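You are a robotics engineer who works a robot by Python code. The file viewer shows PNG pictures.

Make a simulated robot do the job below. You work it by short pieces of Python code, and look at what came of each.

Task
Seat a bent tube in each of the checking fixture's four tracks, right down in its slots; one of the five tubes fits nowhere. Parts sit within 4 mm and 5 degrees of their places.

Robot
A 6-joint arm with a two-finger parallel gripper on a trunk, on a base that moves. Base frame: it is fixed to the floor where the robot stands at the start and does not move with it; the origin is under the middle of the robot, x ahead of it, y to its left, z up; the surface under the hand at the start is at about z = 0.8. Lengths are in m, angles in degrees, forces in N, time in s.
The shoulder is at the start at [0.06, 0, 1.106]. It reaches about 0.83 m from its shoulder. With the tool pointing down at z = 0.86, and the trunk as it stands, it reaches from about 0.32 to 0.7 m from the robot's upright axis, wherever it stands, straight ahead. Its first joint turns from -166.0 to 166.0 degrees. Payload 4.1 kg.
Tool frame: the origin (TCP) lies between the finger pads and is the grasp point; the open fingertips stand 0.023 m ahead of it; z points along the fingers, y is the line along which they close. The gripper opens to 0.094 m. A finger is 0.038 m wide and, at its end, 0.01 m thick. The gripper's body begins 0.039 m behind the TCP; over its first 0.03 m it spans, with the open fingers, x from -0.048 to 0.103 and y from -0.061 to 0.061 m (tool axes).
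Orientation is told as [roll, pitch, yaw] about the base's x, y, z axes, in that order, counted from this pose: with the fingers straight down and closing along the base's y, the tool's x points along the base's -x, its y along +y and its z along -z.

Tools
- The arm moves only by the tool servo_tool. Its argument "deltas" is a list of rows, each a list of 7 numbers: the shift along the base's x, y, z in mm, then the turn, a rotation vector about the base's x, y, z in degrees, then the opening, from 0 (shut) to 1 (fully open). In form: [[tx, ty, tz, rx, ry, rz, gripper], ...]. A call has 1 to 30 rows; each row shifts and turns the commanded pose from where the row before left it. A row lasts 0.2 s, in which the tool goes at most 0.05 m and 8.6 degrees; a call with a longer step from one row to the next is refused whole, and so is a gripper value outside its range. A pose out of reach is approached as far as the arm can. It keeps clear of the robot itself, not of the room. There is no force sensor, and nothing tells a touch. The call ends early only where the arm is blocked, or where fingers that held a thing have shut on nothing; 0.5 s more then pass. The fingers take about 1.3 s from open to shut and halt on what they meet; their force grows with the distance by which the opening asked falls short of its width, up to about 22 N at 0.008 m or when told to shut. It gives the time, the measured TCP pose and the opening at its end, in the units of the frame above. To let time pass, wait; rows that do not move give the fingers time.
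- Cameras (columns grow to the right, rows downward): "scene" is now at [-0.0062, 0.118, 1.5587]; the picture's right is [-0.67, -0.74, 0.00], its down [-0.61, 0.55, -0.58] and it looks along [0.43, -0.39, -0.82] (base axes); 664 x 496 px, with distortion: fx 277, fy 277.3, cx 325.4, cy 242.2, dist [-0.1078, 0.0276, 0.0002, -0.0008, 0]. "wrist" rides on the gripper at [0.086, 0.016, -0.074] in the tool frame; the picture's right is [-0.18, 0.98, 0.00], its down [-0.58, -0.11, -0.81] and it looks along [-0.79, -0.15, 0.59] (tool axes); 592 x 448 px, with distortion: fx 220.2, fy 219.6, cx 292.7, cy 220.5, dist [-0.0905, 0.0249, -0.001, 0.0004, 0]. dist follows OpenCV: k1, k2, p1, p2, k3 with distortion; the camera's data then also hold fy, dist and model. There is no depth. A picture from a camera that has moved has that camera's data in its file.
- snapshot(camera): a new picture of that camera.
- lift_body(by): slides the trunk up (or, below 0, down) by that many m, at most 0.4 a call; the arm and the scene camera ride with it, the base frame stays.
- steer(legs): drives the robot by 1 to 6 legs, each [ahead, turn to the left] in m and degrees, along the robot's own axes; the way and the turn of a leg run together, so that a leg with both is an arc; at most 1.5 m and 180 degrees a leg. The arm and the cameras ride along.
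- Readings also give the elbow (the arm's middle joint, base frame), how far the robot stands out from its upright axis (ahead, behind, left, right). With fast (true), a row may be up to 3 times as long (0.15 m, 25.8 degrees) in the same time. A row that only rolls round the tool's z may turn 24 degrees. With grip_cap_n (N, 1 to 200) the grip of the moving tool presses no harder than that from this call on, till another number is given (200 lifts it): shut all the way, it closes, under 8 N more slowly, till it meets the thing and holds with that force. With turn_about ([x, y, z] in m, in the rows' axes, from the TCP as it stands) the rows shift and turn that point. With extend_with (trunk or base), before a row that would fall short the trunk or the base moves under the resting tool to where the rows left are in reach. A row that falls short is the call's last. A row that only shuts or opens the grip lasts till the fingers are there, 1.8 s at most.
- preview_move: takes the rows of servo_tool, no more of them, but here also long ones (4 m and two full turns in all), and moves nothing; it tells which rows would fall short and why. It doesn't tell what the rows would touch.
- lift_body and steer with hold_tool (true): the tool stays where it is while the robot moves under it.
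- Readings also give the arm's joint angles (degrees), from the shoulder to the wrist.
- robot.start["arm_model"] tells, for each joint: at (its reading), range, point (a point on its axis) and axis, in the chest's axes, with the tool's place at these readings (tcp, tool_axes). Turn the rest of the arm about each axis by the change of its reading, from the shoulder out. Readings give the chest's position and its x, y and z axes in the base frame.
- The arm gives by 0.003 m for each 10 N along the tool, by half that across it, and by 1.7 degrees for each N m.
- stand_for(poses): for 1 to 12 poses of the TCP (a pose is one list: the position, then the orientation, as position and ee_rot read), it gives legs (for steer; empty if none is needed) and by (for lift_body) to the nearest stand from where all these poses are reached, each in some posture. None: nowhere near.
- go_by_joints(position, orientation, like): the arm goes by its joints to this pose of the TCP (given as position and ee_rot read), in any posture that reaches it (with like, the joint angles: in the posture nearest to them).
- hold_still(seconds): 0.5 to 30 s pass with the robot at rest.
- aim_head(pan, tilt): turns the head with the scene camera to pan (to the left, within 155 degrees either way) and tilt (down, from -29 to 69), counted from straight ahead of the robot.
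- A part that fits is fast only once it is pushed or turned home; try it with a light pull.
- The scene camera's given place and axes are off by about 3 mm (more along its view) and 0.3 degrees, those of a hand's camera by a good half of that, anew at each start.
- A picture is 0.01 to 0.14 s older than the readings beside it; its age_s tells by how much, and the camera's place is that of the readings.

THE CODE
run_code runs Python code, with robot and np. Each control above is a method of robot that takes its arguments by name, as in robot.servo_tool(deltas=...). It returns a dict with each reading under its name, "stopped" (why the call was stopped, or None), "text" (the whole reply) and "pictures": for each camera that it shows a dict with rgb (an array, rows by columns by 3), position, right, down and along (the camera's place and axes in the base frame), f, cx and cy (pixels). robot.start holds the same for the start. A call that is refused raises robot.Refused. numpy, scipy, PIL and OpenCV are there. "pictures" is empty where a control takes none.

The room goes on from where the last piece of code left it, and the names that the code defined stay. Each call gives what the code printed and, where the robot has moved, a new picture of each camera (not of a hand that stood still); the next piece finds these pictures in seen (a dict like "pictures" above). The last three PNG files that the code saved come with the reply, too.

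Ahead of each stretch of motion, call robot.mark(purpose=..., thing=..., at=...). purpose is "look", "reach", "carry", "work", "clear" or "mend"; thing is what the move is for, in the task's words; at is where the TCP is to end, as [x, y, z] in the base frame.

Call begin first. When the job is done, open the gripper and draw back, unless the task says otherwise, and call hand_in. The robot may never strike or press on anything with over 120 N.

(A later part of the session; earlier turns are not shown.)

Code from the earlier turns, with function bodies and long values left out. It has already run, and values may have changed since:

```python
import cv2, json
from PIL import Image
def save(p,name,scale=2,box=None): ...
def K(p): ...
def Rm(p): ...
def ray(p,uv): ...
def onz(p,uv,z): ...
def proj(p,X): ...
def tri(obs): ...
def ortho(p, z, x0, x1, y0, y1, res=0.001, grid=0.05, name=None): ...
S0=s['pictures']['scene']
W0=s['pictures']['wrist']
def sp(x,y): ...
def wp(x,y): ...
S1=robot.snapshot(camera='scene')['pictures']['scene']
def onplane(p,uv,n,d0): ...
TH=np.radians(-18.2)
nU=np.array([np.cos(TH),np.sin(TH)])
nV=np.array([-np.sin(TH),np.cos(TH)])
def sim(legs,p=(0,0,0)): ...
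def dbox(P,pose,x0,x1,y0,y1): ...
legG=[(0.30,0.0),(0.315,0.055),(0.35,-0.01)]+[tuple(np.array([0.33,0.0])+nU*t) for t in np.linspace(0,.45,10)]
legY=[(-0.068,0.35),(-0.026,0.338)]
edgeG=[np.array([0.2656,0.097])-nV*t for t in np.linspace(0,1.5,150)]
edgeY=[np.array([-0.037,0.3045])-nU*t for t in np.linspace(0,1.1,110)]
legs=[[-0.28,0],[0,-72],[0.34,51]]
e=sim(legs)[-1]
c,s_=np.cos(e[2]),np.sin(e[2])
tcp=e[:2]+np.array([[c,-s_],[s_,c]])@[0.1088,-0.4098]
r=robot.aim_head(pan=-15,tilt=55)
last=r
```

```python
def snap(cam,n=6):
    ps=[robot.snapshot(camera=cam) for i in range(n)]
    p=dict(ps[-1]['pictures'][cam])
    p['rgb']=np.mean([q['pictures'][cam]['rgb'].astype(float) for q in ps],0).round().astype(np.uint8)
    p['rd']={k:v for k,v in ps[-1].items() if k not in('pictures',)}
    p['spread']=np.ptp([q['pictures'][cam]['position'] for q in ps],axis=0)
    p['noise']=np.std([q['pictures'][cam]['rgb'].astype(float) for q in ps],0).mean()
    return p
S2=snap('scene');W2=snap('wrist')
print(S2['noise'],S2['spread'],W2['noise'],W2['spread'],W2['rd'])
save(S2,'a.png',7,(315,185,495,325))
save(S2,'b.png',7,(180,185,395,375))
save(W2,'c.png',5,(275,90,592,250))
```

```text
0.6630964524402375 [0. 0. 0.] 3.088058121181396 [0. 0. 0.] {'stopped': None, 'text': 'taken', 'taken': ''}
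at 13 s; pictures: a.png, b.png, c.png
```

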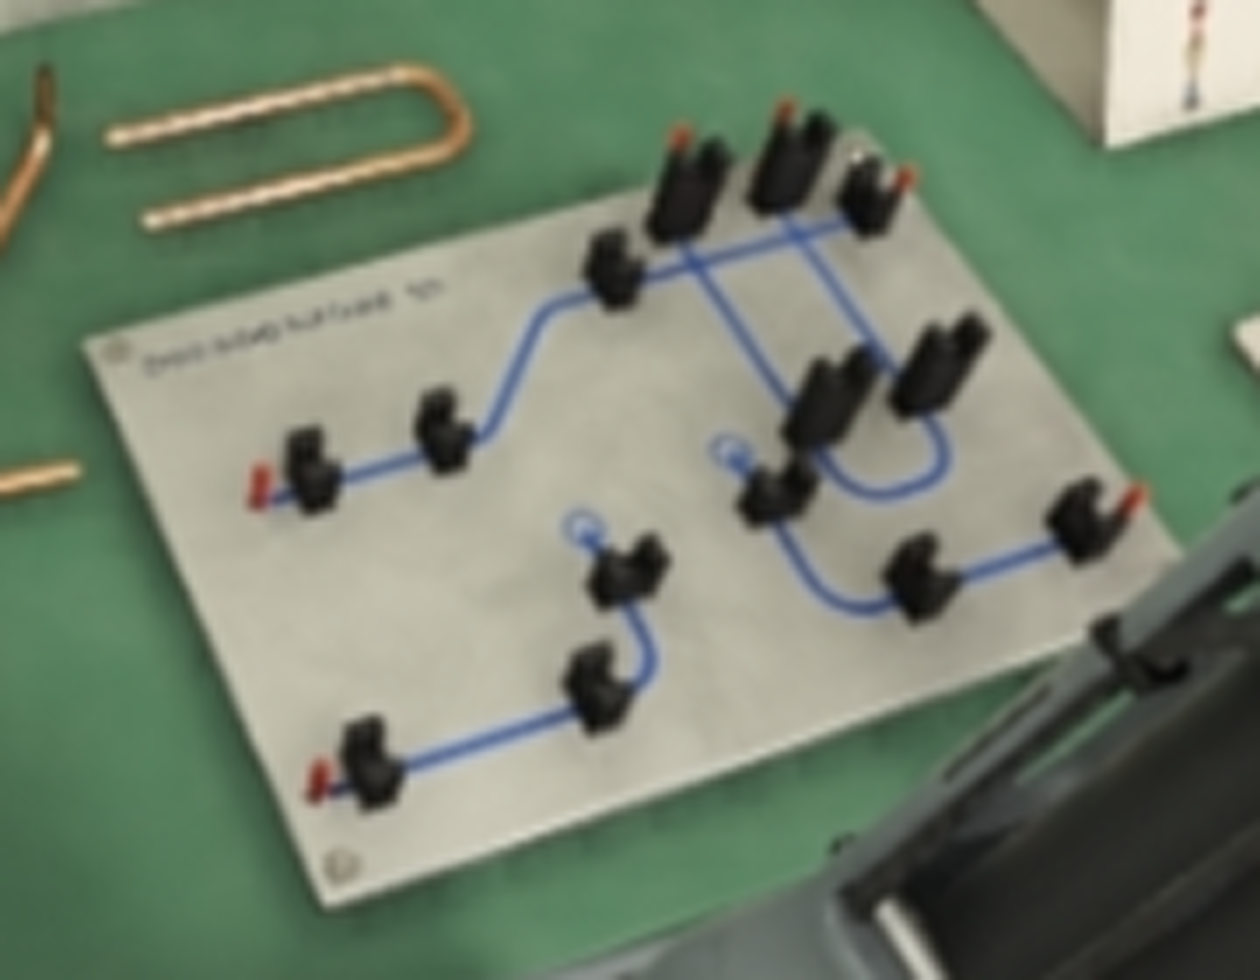

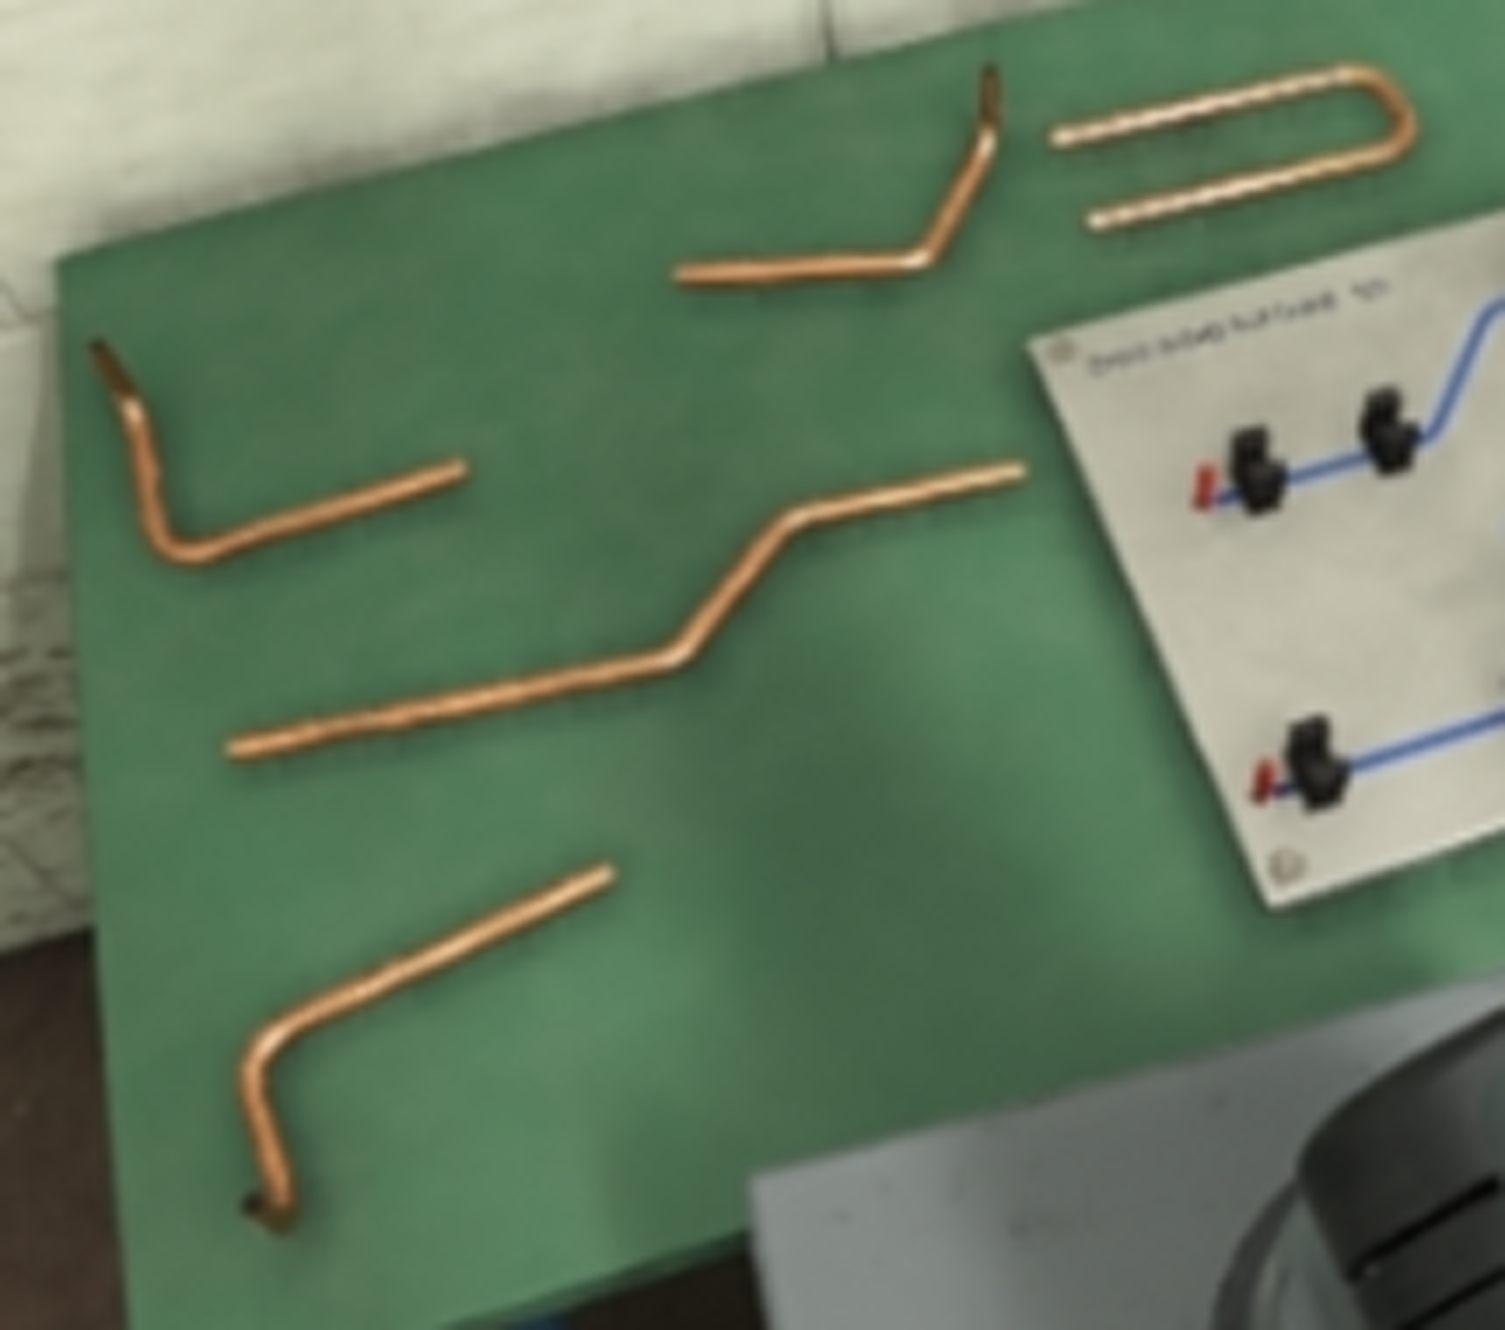

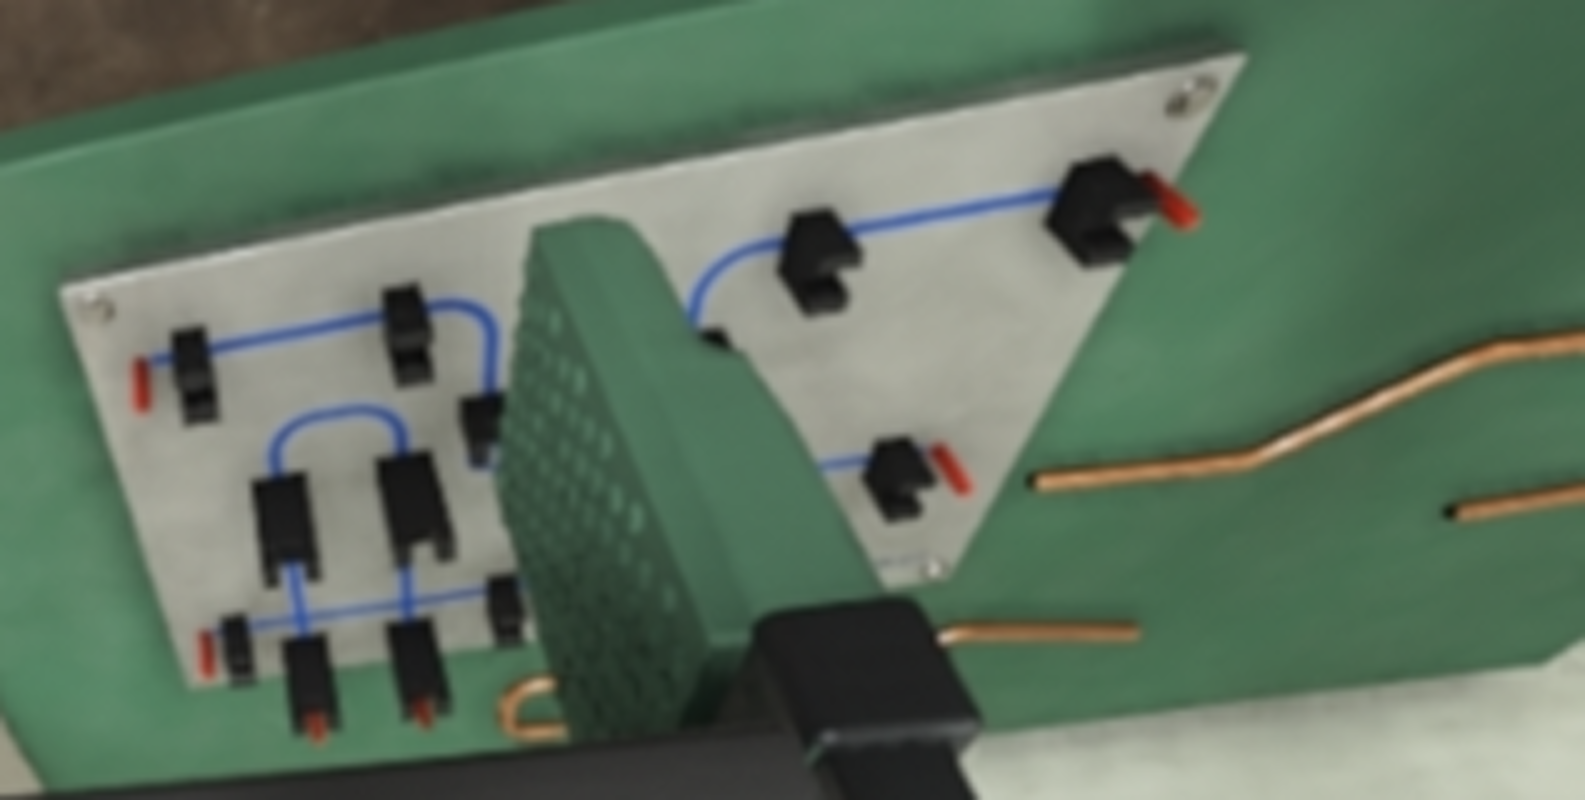

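```python
from scipy.optimize import least_squares
from scipy.spatial.transform import Rotation as Rot
def cr(x0,y0,sc): return lambda x,y:(x0+(x+.5)/sc-.5,y0+(y+.5)/sc-.5)
a_=cr(315,185,7);b_=cr(180,185,7);c_=cr(275,90,5);d_=cr(300,0,4)
V={'S0':S0,'W0':W0,'S2':S2,'W2':W2}
OBS={
'FL':{'W0':wp(1212,253),'S2':a_(326,910),'W2':c_(1248,54)},
'FR':{'W0':wp(56,103),'S0':sp(1198,483),'W2':c_(60,289)},
'BL':{'W0':wp(1090,729),'S0':sp(622,400),'S2':a_(81,340),'W2':c_(946,579)},
'BR':{'S2':a_(862,130),'W2':c_(189,689)},
'pA':{'W0':wp(1159,387),'S2':a_(321,767),'W2':c_(1189,218)},
'pB':{'W0':wp(166,280),'S2':a_(1138,493),'W2':c_(143,406)},
'pS1':{'W0':wp(1047,623),'S2':a_(261,471),'W2':c_(962,486)},
'pS2':{'W0':wp(386,645),'S2':a_(907,175),'W2':c_(208,672)},
'pU1':{'S2':a_(683,134),'W2':c_(426,720)},
'pU2':{'W0':wp(489,734),'S2':a_(788,108),'W2':c_(318,735)},
'rA':{'W0':wp(791,471),'S2':a_(582,527)},
'rB':{'W0':wp(625,483),'S2':a_(729,451)},
'sFL':{'W0':wp(1174,280),'S2':a_(341,865),'W2':c_(1192,96)},
'sFR':{'W0':wp(119,151),'S0':sp(1177,475),'W2':c_(96,308)},
'T2s':{'S0':sp(634,462),'W0':wp(1146,657),'S2':b_(1025,469),'W2':c_(1031,482)},
'T2l':{'S0':sp(242,625),'W0':d_(620,766),'S2':b_(227,749)},
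'T1e':{'S0':sp(461,664),'W0':d_(517,606),'S2':b_(615,872)},
'T1t':{'S0':sp(319,828),'W0':d_(992,517),'S2':b_(251,1204)},
'T3e':{'S0':sp(341,482),'S2':b_(466,466),'W2':c_(1451,513)},
'T3t':{'S0':sp(141,428),'S2':b_(97,345)},
'T4e':{'S0':sp(432,383),'W0':wp(1262,824),'S2':b_(674,275),'W2':c_(1139,632)},
'T4t':{'S0':sp(584,269),'W0':wp(1026,884),'S2':b_(991,68)},
'T5n':{'S0':sp(640,344),'W0':wp(1001,776),'S2':b_(1088,222)},
'T5f':{'S0':sp(616,304),'W0':wp(993,822),'S2':b_(1051,138)},
}
def adj(p,e):
    q=dict(p);R=Rm(p)
    U_,_,Vt=np.linalg.svd(R);R=U_@Vt
    q['position']=np.array(p['position'])+e[:3]@R
    R2=Rot.from_rotvec(e[3:6]).as_matrix()@R
    q['right'],q['down'],q['along']=R2
    return q
def BA(V,OBS):
    names=list(OBS);vn=list(V)
    X0=np.array([tri([(V[v],uv) for v,uv in OBS[n].items()])[0] for n in names])
    def cams(x): return {v:adj(V[v],(x[0:6] if v[0]=='S' else x[6:12])+x[12+6*i:18+6*i]) for i,v in enumerate(vn)}
    n0=12+6*len(vn)
    def f(x):
        C=cams(x);X=x[n0:].reshape(-1,3);r=[]
        for i,n in enumerate(names):
            for v,uv in OBS[n].items(): r+=list((proj(C[v],X[i])[0]-uv)/0.4)
        r+=list(x[0:3]/[.003,.003,.005])+list(x[3:6]/np.radians(.3))+list(x[6:9]/[.0018,.0018,.003])+list(x[9:12]/np.radians(.2))
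        r+=list((x[12:n0].reshape(-1,6)/([.0004]*3+[np.radians(.06)]*3)).ravel())
        return np.array(r)
    o=least_squares(f,np.r_[np.zeros(n0),X0.ravel()],loss='soft_l1',x_scale=1e-3)
    return o,cams(o.x),dict(zip(names,o.x[n0:].reshape(-1,3)))
o,C,X=BA(V,OBS)
np.set_printoptions(precision=4,suppress=True,linewidth=160)
print(o.cost,o.x[:12].reshape(2,6)*[1e3,1e3,1e3,57.3,57.3,57.3]);print(o.x[12:36].reshape(-1,6)*[1e3,1e3,1e3,57.3,57.3,57.3])
for n in X: print(n,X[n],{v:(proj(C[v],X[n])[0]-uv).round(1).tolist() for v,uv in OBS[n].items()})
d=X['FL']-X['FR'];print(np.degrees(np.arctan2(d[1],d[0])),np.linalg.norm(d))
d=X['BL']-X['FL'];print(np.degrees(np.arctan2(d[1],d[0])),np.linalg.norm(d))
```

```text
12.037105128437258 [[ 0.1061 -2.5739  1.5815 -0.2992  0.2203 -0.1427]
 [ 1.4219 -0.2883  0.0726  0.026  -0.0414 -0.0588]]
[[-0.0555 -0.0981  0.0029 -0.0297  0.018  -0.0249]
 [ 0.1034 -0.1299 -0.0282 -0.0266 -0.0059 -0.0127]
 [ 0.0574  0.0613  0.0067  0.019  -0.0102  0.0186]
 [-0.0453  0.1139  0.0295  0.0298  0.0022  0.0074]]
FL [ 0.1785 -0.3563  0.8172] {'W0': [-0.1, 0.1], 'S2': [-0.1, -0.6], 'W2': [0.1, -0.4]}
FR [ 0.0429 -0.7727  0.8149] {'W0': [-0.0, -0.1], 'S0': [-0.3, -0.1], 'W2': [0.0, 0.0]}
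BL [ 0.465  -0.4494  0.8152] {'W0': [0.2, 0.1], 'S0': [0.1, -0.0], 'S2': [0.1, -0.1], 'W2': [-0.1, -0.2]}
BR [ 0.327  -0.8664  0.8161] {'S2': [0.0, -0.1], 'W2': [0.0, -0.1]}
pA [ 0.2162 -0.3831  0.8475] {'W0': [0.3, -0.0], 'S2': [0.2, 0.1], 'W2': [-0.1, 0.2]}
pB [ 0.0919 -0.7629  0.8462] {'W0': [-0.0, 0.0], 'S2': [-0.1, 0.1], 'W2': [-0.0, 0.0]}
pS1 [ 0.3409 -0.4554  0.8441] {'W0': [-0.0, 0.0], 'S2': [-0.0, 0.1], 'W2': [-0.0, 0.1]}
pS2 [ 0.2808 -0.831   0.8448] {'W0': [-0.0, -0.1], 'S2': [-0.1, -0.0], 'W2': [0.0, 0.0]}
pU1 [ 0.3545 -0.7337  0.8713] {'S2': [-0.1, 0.2], 'W2': [-0.1, 0.1]}
pU2 [ 0.3359 -0.791   0.8717] {'W0': [0.0, -0.3], 'S2': [-0.0, -0.2], 'W2': [0.0, 0.2]}
rA [ 0.2435 -0.5669  0.8144] {'W0': [-0.0, 0.1], 'S2': [-0.0, 0.1]}
rB [ 0.2305 -0.6514  0.8169] {'W0': [0.1, -0.0], 'S2': [0.1, -0.1]}
sFL [ 0.1861 -0.372   0.8188] {'W0': [0.2, 0.1], 'S2': [0.3, 0.4], 'W2': [-0.1, 0.1]}
sFR [ 0.0578 -0.7646  0.8165] {'W0': [0.0, 0.1], 'S0': [0.5, 0.4], 'W2': [-0.0, 0.0]}
T2s [ 0.4088 -0.4066  0.8092] {'S0': [-0.2, -0.2], 'W0': [-0.1, -0.5], 'S2': [0.0, -0.1], 'W2': [0.1, 0.1]}
T2l [ 0.4971 -0.0461  0.8119] {'S0': [0.0, 0.0], 'W0': [-0.0, 0.0], 'S2': [-0.0, 0.0]}
T1e [ 0.3522 -0.1545  0.8104] {'S0': [0.0, -0.0], 'W0': [0.1, -0.3], 'S2': [-0.1, -0.5]}
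T1t [0.2971 0.0172 0.8583] {'S0': [-0.1, -0.3], 'W0': [-0.0, -0.0], 'S2': [0.1, 0.3]}
T3e [ 0.5669 -0.1981  0.8086] {'S0': [-0.0, -0.2], 'S2': [0.0, 0.1], 'W2': [-0.0, -0.1]}
T3t [ 0.6924 -0.0834  0.8622] {'S0': [-0.0, -0.0], 'S2': [0.0, 0.0]}
T4e [ 0.6058 -0.3353  0.8102] {'S0': [-0.1, -0.1], 'W0': [-0.1, -0.1], 'S2': [0.0, 0.0], 'W2': [0.1, 0.0]}
T4t [ 0.5904 -0.5201  0.8542] {'S0': [0.1, -0.0], 'W0': [-0.2, 0.1], 'S2': [-0.2, 0.2]}
T5n [ 0.5101 -0.5218  0.8094] {'S0': [0.1, -0.0], 'W0': [0.0, -0.1], 'S2': [-0.1, -0.1]}
T5f [ 0.5644 -0.5412  0.8119] {'S0': [-0.2, 0.4], 'W0': [-0.1, 0.3], 'S2': [0.2, 0.0]}
71.9593046660172 0.43792926939931653
-18.000995281276744 0.30123535921245026
at 13 s; pictures: none, as the robot has not moved
```

```python
TH=np.radians(-18.05);O=np.array([0.1785,-0.3563,0.])
eA=np.array([np.sin(TH),-np.cos(TH),0]);eB=np.array([np.cos(TH),np.sin(TH),0]);eZ=np.array([0,0,1.])
MF=np.array([eA,eB,eZ])
def f2w(P): return O+np.array(P,float)@MF
def w2f(P): return (np.array(P,float)-O)@MF.T
def orthoF(p,z,a0,a1,b0,b1,res=0.0004,grid=0.02,name=None,fw=None):
    fw=fw or f2w
    As=np.arange(a0,a1,res);Bs=np.arange(b1,b0,-res)
    B,A=np.meshgrid(Bs,As,indexing='ij')
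    uv=proj(p,fw(np.c_[A.ravel(),B.ravel(),np.full(A.size,z)])).astype(np.float32)
    im=cv2.remap(p['rgb'],uv[:,0].reshape(A.shape),uv[:,1].reshape(A.shape),cv2.INTER_CUBIC)
    if grid:
        ov=im.copy()
        for b in np.arange(np.ceil(b0/grid)*grid,b1,grid):
            r=int(round((b1-b)/res));cv2.line(ov,(0,r),(im.shape[1],r),(255,0,255),1)
            for I in(im,ov):cv2.putText(I,'%d'%round(b*1e3),(2,r-2),0,0.4,(255,255,0),1)
        for a in np.arange(np.ceil(a0/grid)*grid,a1,grid):
            c=int(round((a-a0)/res));cv2.line(ov,(c,0),(c,im.shape[0]),(255,0,255),1)
            for I in(im,ov):cv2.putText(I,'%d'%round(a*1e3),(c+2,12),0,0.4,(255,255,0),1)
        im=cv2.addWeighted(im,0.8,ov,0.2,0)
    if name: Image.fromarray(im).save(name)
    return im
eS=o.x[:6].copy();eW=o.x[6:12].copy()
for n in X: print(n,(w2f(X[n])*1e3).round(1))
orthoF(C['W0'],0.816,-0.02,0.48,-0.02,0.34,name='a.png')
orthoF(C['S2'],0.816,-0.02,0.48,-0.02,0.34,name='b.png')
orthoF(C['S2'],0.810,-0.48,0.32,-0.08,0.5,res=0.0006,name='c.png');
```

```text
FL [  0.   -0.  817.2]
FR [437.9   0.1 814.9]
BL [ -0.2 301.2 815.2]
BR [438.9 299.3 816.1]
pA [ 13.8  44.1 847.5]
pB [413.5  43.6 846.2]
pS1 [ 43.9 185.1 844.1]
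pS2 [419.6 244.3 844.8]
pU1 [304.3 284.3 871.3]
pU2 [364.6 284.4 871.7]
rA [180.1 127.1 814.4]
rB [264.5 140.9 816.9]
sFL [ 12.6  12.1 818.8]
sFR [425.6  11.8 816.5]
T2s [-23.5 234.6 809.2]
T2l [-393.7  206.8  811.9]
T1e [-245.6  102.6  810.4]
T1t [-391.9   -3.   858.3]
T3e [-270.7  320.3  808.6]
T3t [-418.7  404.   862.2]
T4e [-152.3  399.8  810.2]
T4t [ 28.1 442.4 854.2]
T5n [ 54.6 366.5 809.4]
T5f [ 56.2 424.2 811.9]
at 13 s; pictures: a.png, b.png, c.png
```

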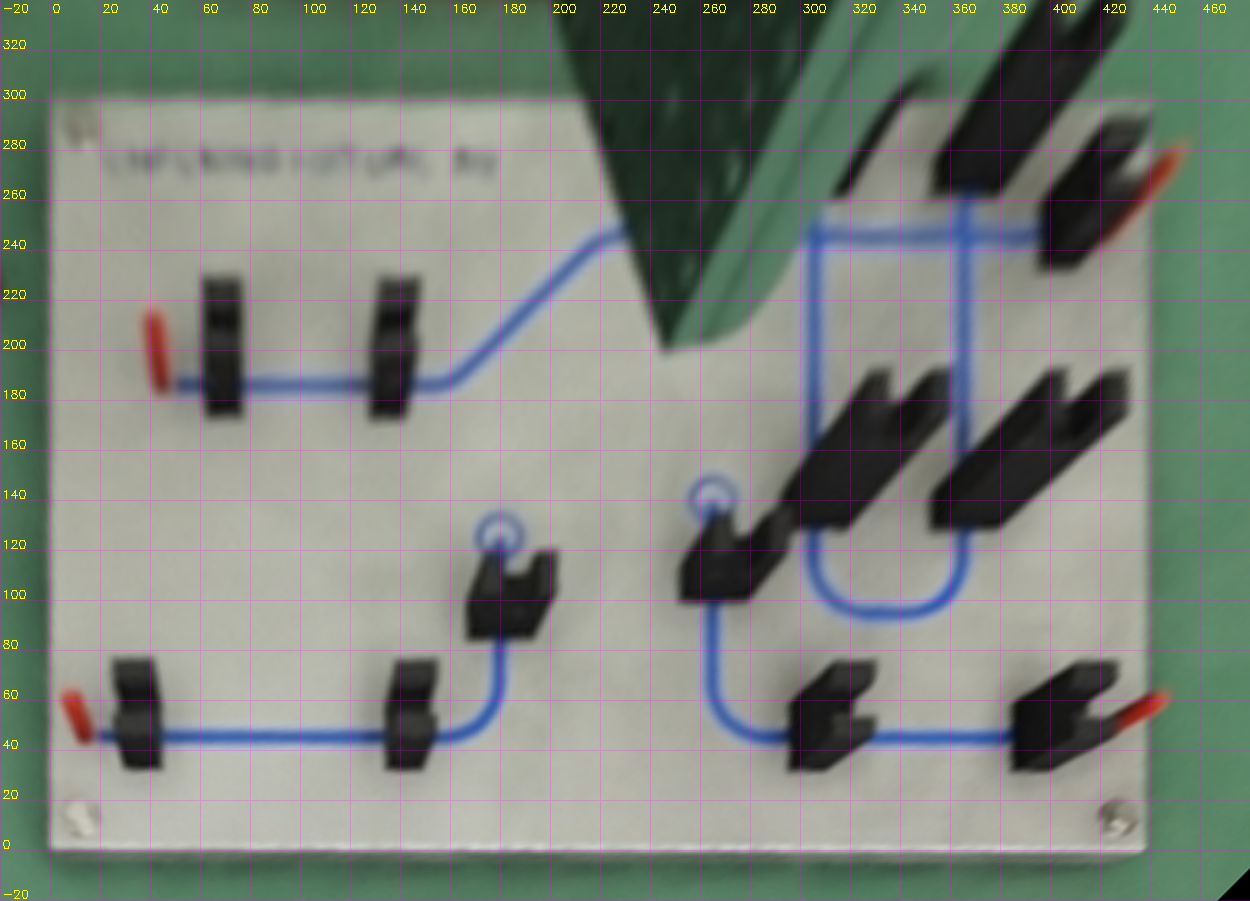

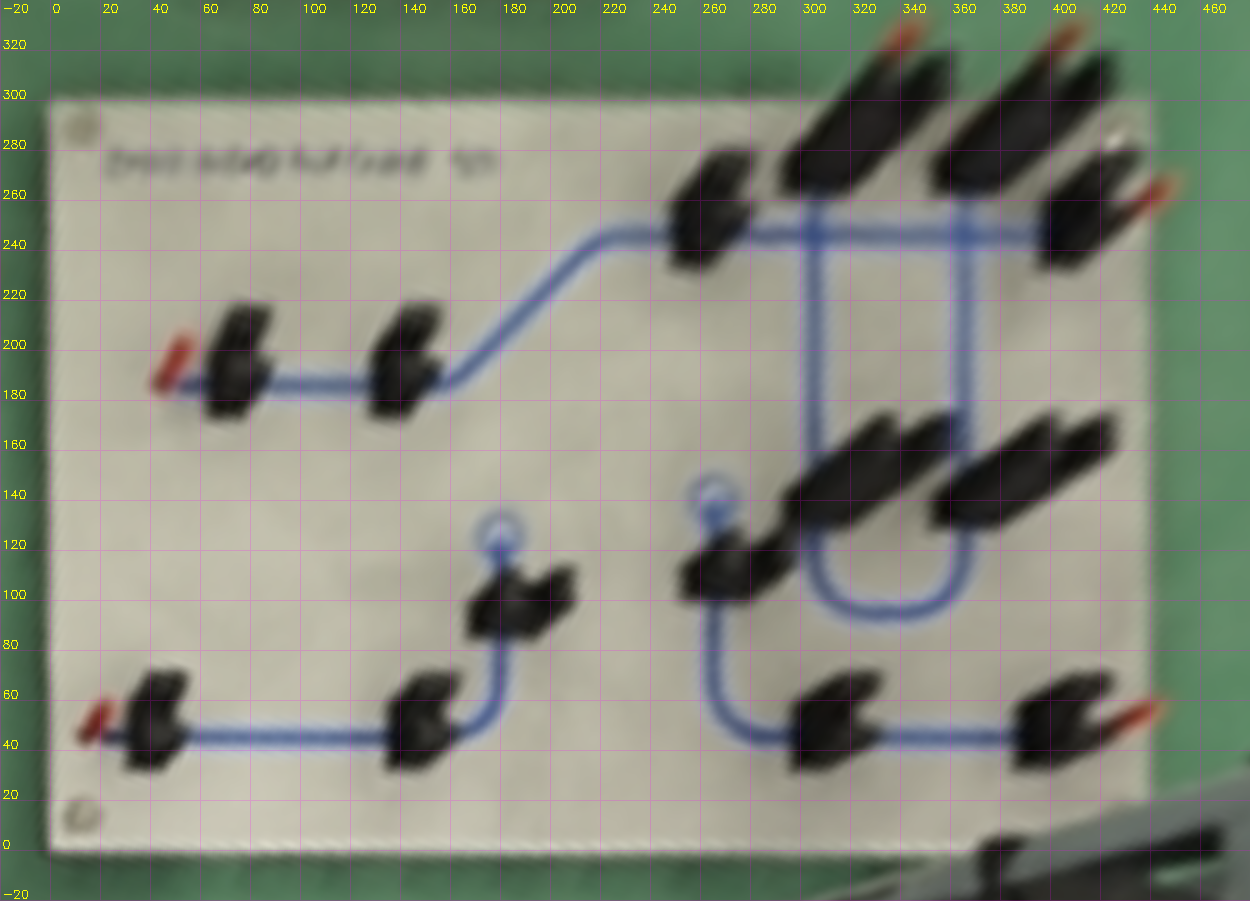

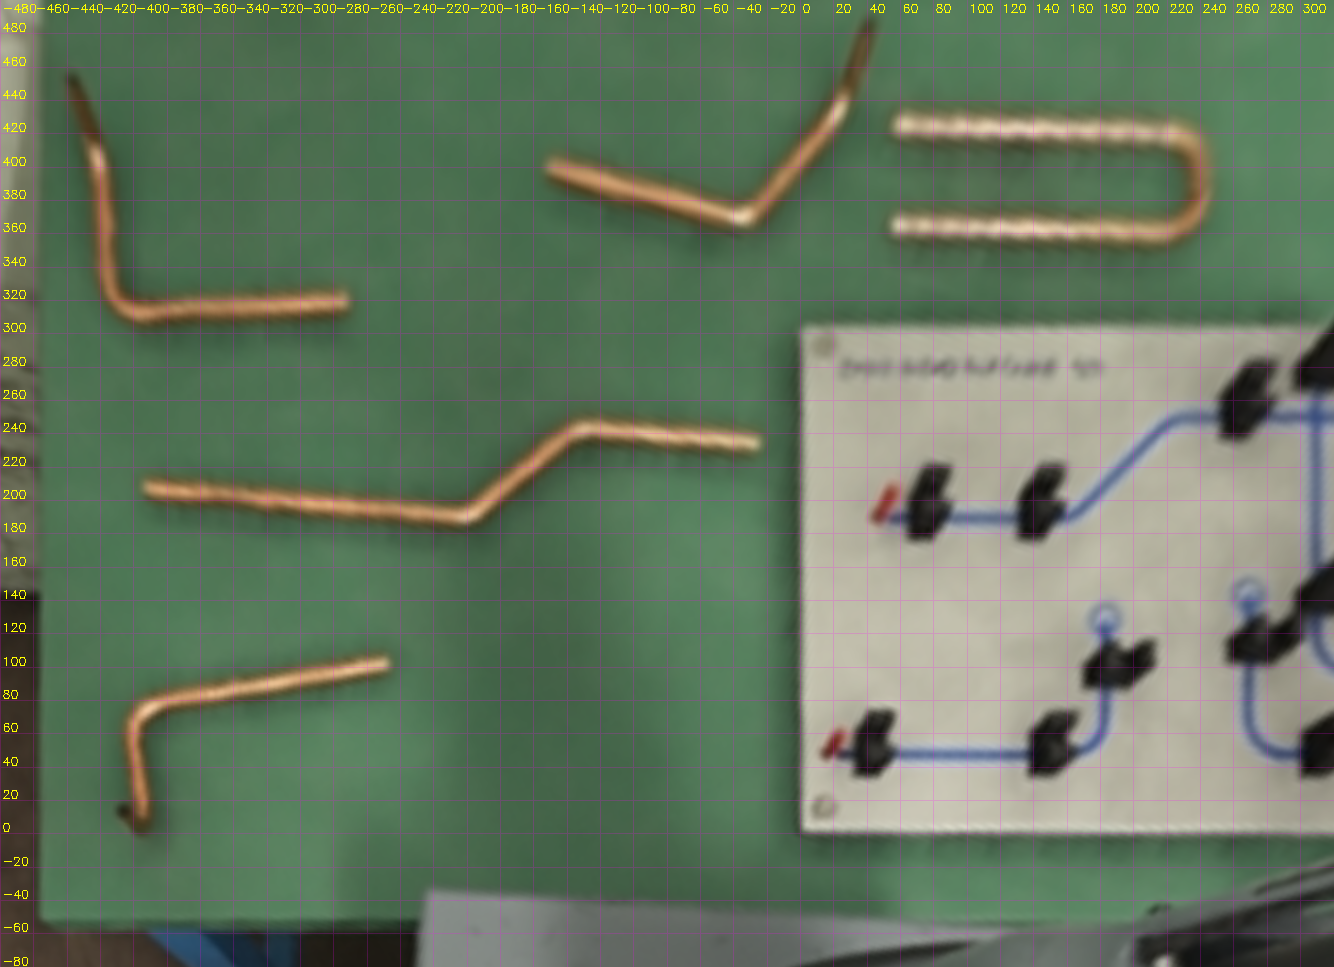

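```python
from scipy.interpolate import PchipInterpolator
R0=np.diag([-1.,1,-1])
def Rof(rpy): return Rot.from_euler('xyz',rpy,degrees=True)
cur={'p':np.array(last['position']),'rpy':np.array(last['ee_rot'],float),'g':1.0}
LOG=[]
def plan(wps,v=0.04,w=8.0,start=None,ease=True):
    # wps: (pos, rpy (yaw unwrapped), grip)
    st=start or cur
    Q=np.array([np.r_[st['p'],st['rpy'],st['g']]]+[np.r_[p,([0,0,y] if np.isscalar(y) else y),g] for p,y,g in wps])
    d=np.maximum(np.linalg.norm(np.diff(Q[:,:3],axis=0),axis=1)/v,np.linalg.norm(np.diff(Q[:,3:6],axis=0),axis=1)/w)
    t=np.r_[0,np.cumsum(np.maximum(d,1e-3))];sp_=PchipInterpolator(t,Q)
    tt=np.linspace(0,t[-1],800);D=sp_(tt)
    c=np.r_[0,np.cumsum(np.maximum(np.linalg.norm(np.diff(D[:,:3],axis=0),axis=1)/v,np.linalg.norm(np.diff(D[:,3:6],axis=0),axis=1)/w)+1e-9)]
    if ease and c[-1]>2:
        n=int(np.ceil(c[-1]-2.2));wt=np.r_[.35,.75,np.ones(max(n,0)),.75,.35]
    else: wt=np.ones(int(np.ceil(c[-1])))
    u=np.r_[0,np.cumsum(wt)]/wt.sum()*c[-1];P=sp_(np.interp(u,c,tt))
    rows=[]
    for a,b in zip(P[:-1],P[1:]):
        rv=np.degrees((Rof(b[3:6])*Rof(a[3:6]).inv()).as_rotvec())
        rows.append([float(x) for x in np.r_[(b[:3]-a[:3])*1e3,rv,np.clip(b[6],0,1)]])
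    return rows,Q[-1]
def run(rows,end,**kw):
    global last
    for i in range(0,len(rows),30):
        r=robot.servo_tool(deltas=rows[i:i+30],**kw);last=r
        if r['stopped']: print('STOPPED',r['text']);cur.update(p=np.array(r['position']),rpy=np.array(r['ee_rot']));return r
    cur.update(p=end[:3].copy(),rpy=end[3:6].copy(),g=float(end[6]))
    LOG.append((end.copy(),{k:v for k,v in r.items() if k!='pictures'}))
    print('t',r['time'],'pos',r['position'],'err mm',((np.array(r['position'])-end[:3])*1e3).round(1),'rot',r['ee_rot'],'want',end[3:6].round(2),'w',r['width'],'j',r['joint angles'],'chest',r['chest position'])
    return r
def go(wps,v=0.04,w=8.0,**kw):
    rows,end=plan(wps,v,w);return run(rows,end,**kw)
def wsnap(name,n=8):
    p=snap('wrist',n);p['rd']={k:v for k,v in last.items() if k not in('pictures','text')};p['cmd']=(cur['p'].copy(),cur['rpy'].copy());V[name]=p;return p
def mk(purpose,thing,at): robot.mark(purpose=purpose,thing=thing,at=[round(float(x),4) for x in at])
gS=f2w([-0.167,0.217,0.829])
wp1=f2w([0.30,0.12,0.965])
rows,end=plan([(f2w([0.345,-0.03,1.03]),-3,1),(wp1,12,1)])
print(len(rows),robot.preview_move(deltas=rows)['text'])
mk('reach','S-shaped bent tube',gS)
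run(rows,end)
W3=wsnap('W3');save(W3,'a.png',3,(0,0,592,300))
```

```text
11 every row is in reach
t 16.1 pos [0.1995, -0.6786, 0.9654] err mm [-0.1  0.1  0.4] rot [-0.1, 0.2, 12.1] want [ 0.  0. 12.] w 0.0942 j [42.3, 31.5, 0.0, 103.2, -0.1, 45.2, -76.2] chest [-0.0568, -0.2418, 1.1069]
at 16 s; pictures: scene, wrist, a.png
```

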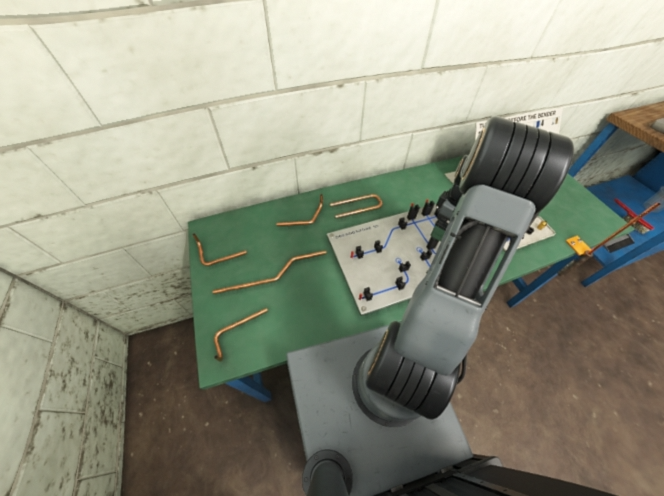

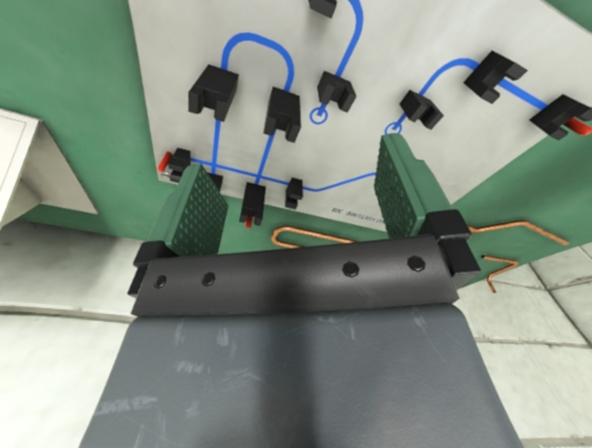

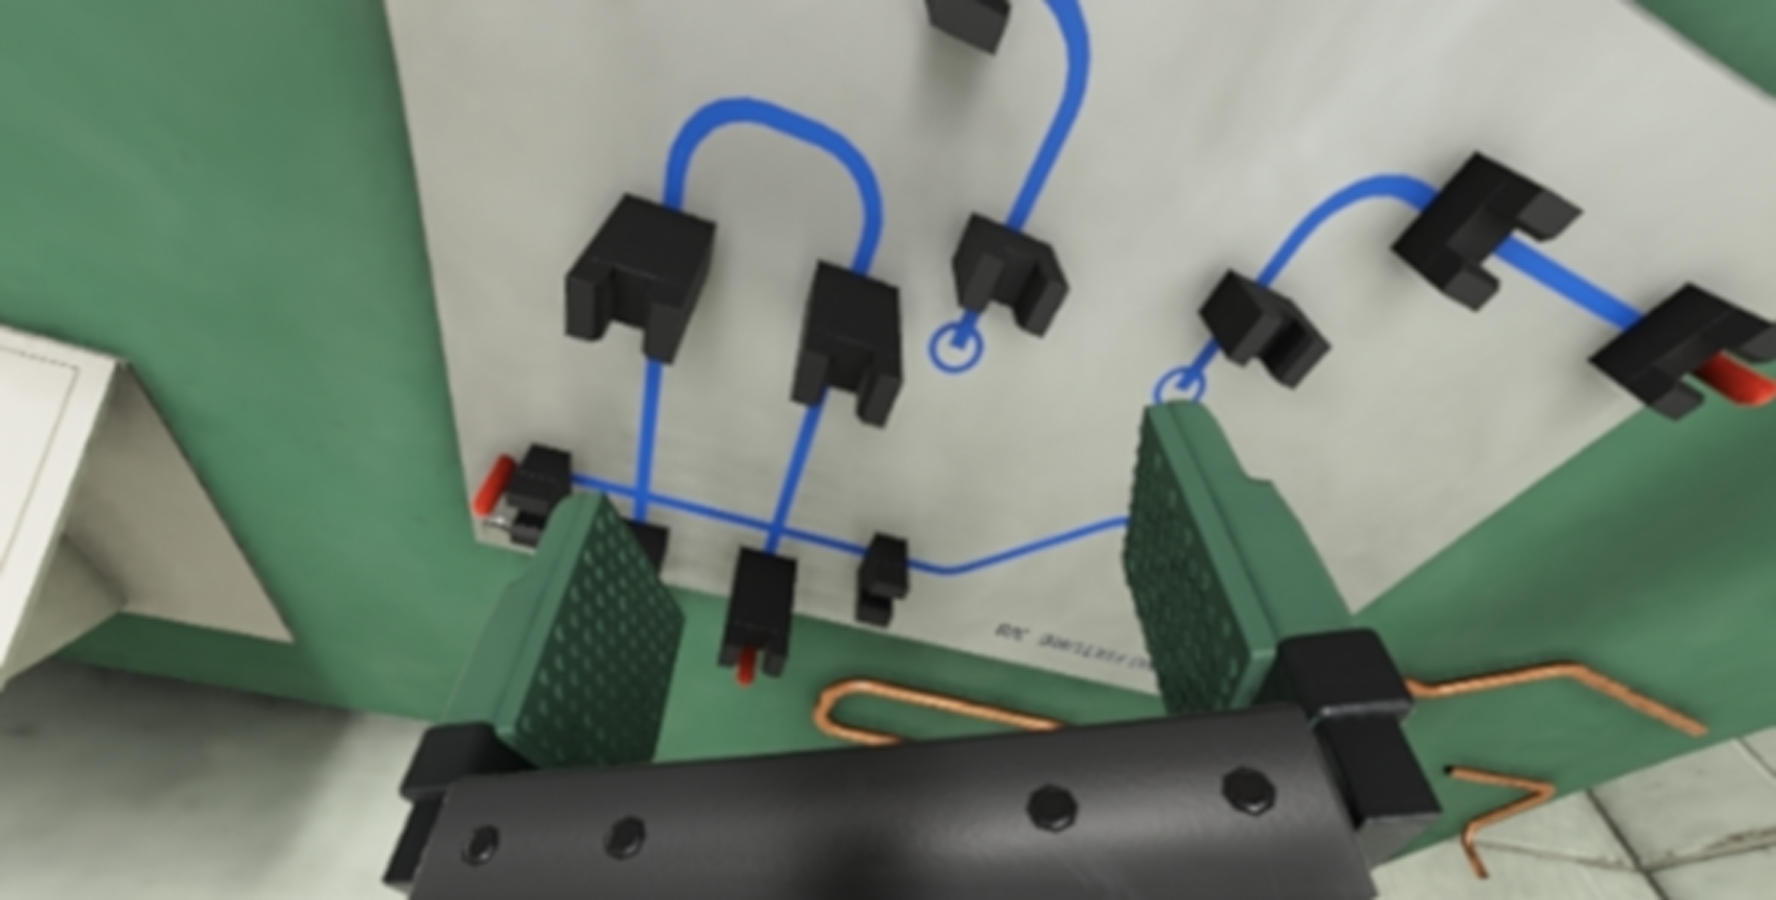

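```python
go([(f2w([0.115,0.19,0.945]),58,1)])
W4=wsnap('W4');save(W4,'a.png',3,(0,0,592,300))
go([(f2w([-0.155,0.222,0.925]),110,0.55)])
W5=wsnap('W5');save(W5,'b.png',3,(0,0,592,300))
```

```text
t 18.1 pos [0.3232, -0.5254, 0.9459] err mm [-0.3 -0.9  0.9] rot [-0.1, 0.0, 58.1] want [ 0.  0. 58.] w 0.0942 j [16.8, 27.7, 0.0, 114.1, -0.2, 38.1, -96.7] chest [-0.0567, -0.2419, 1.1069]
t 20.6 pos [0.4366, -0.2768, 0.9264] err mm [-1.   0.9  1.4] rot [0.0, 0.1, 109.8] want [  0.   0. 110.] w 0.0511 j [-20.4, 33.2, 0.0, 109.2, -0.1, 37.6, -111.3] chest [-0.0566, -0.2417, 1.1069]
at 21 s; pictures: scene, wrist, a.png, b.png
```

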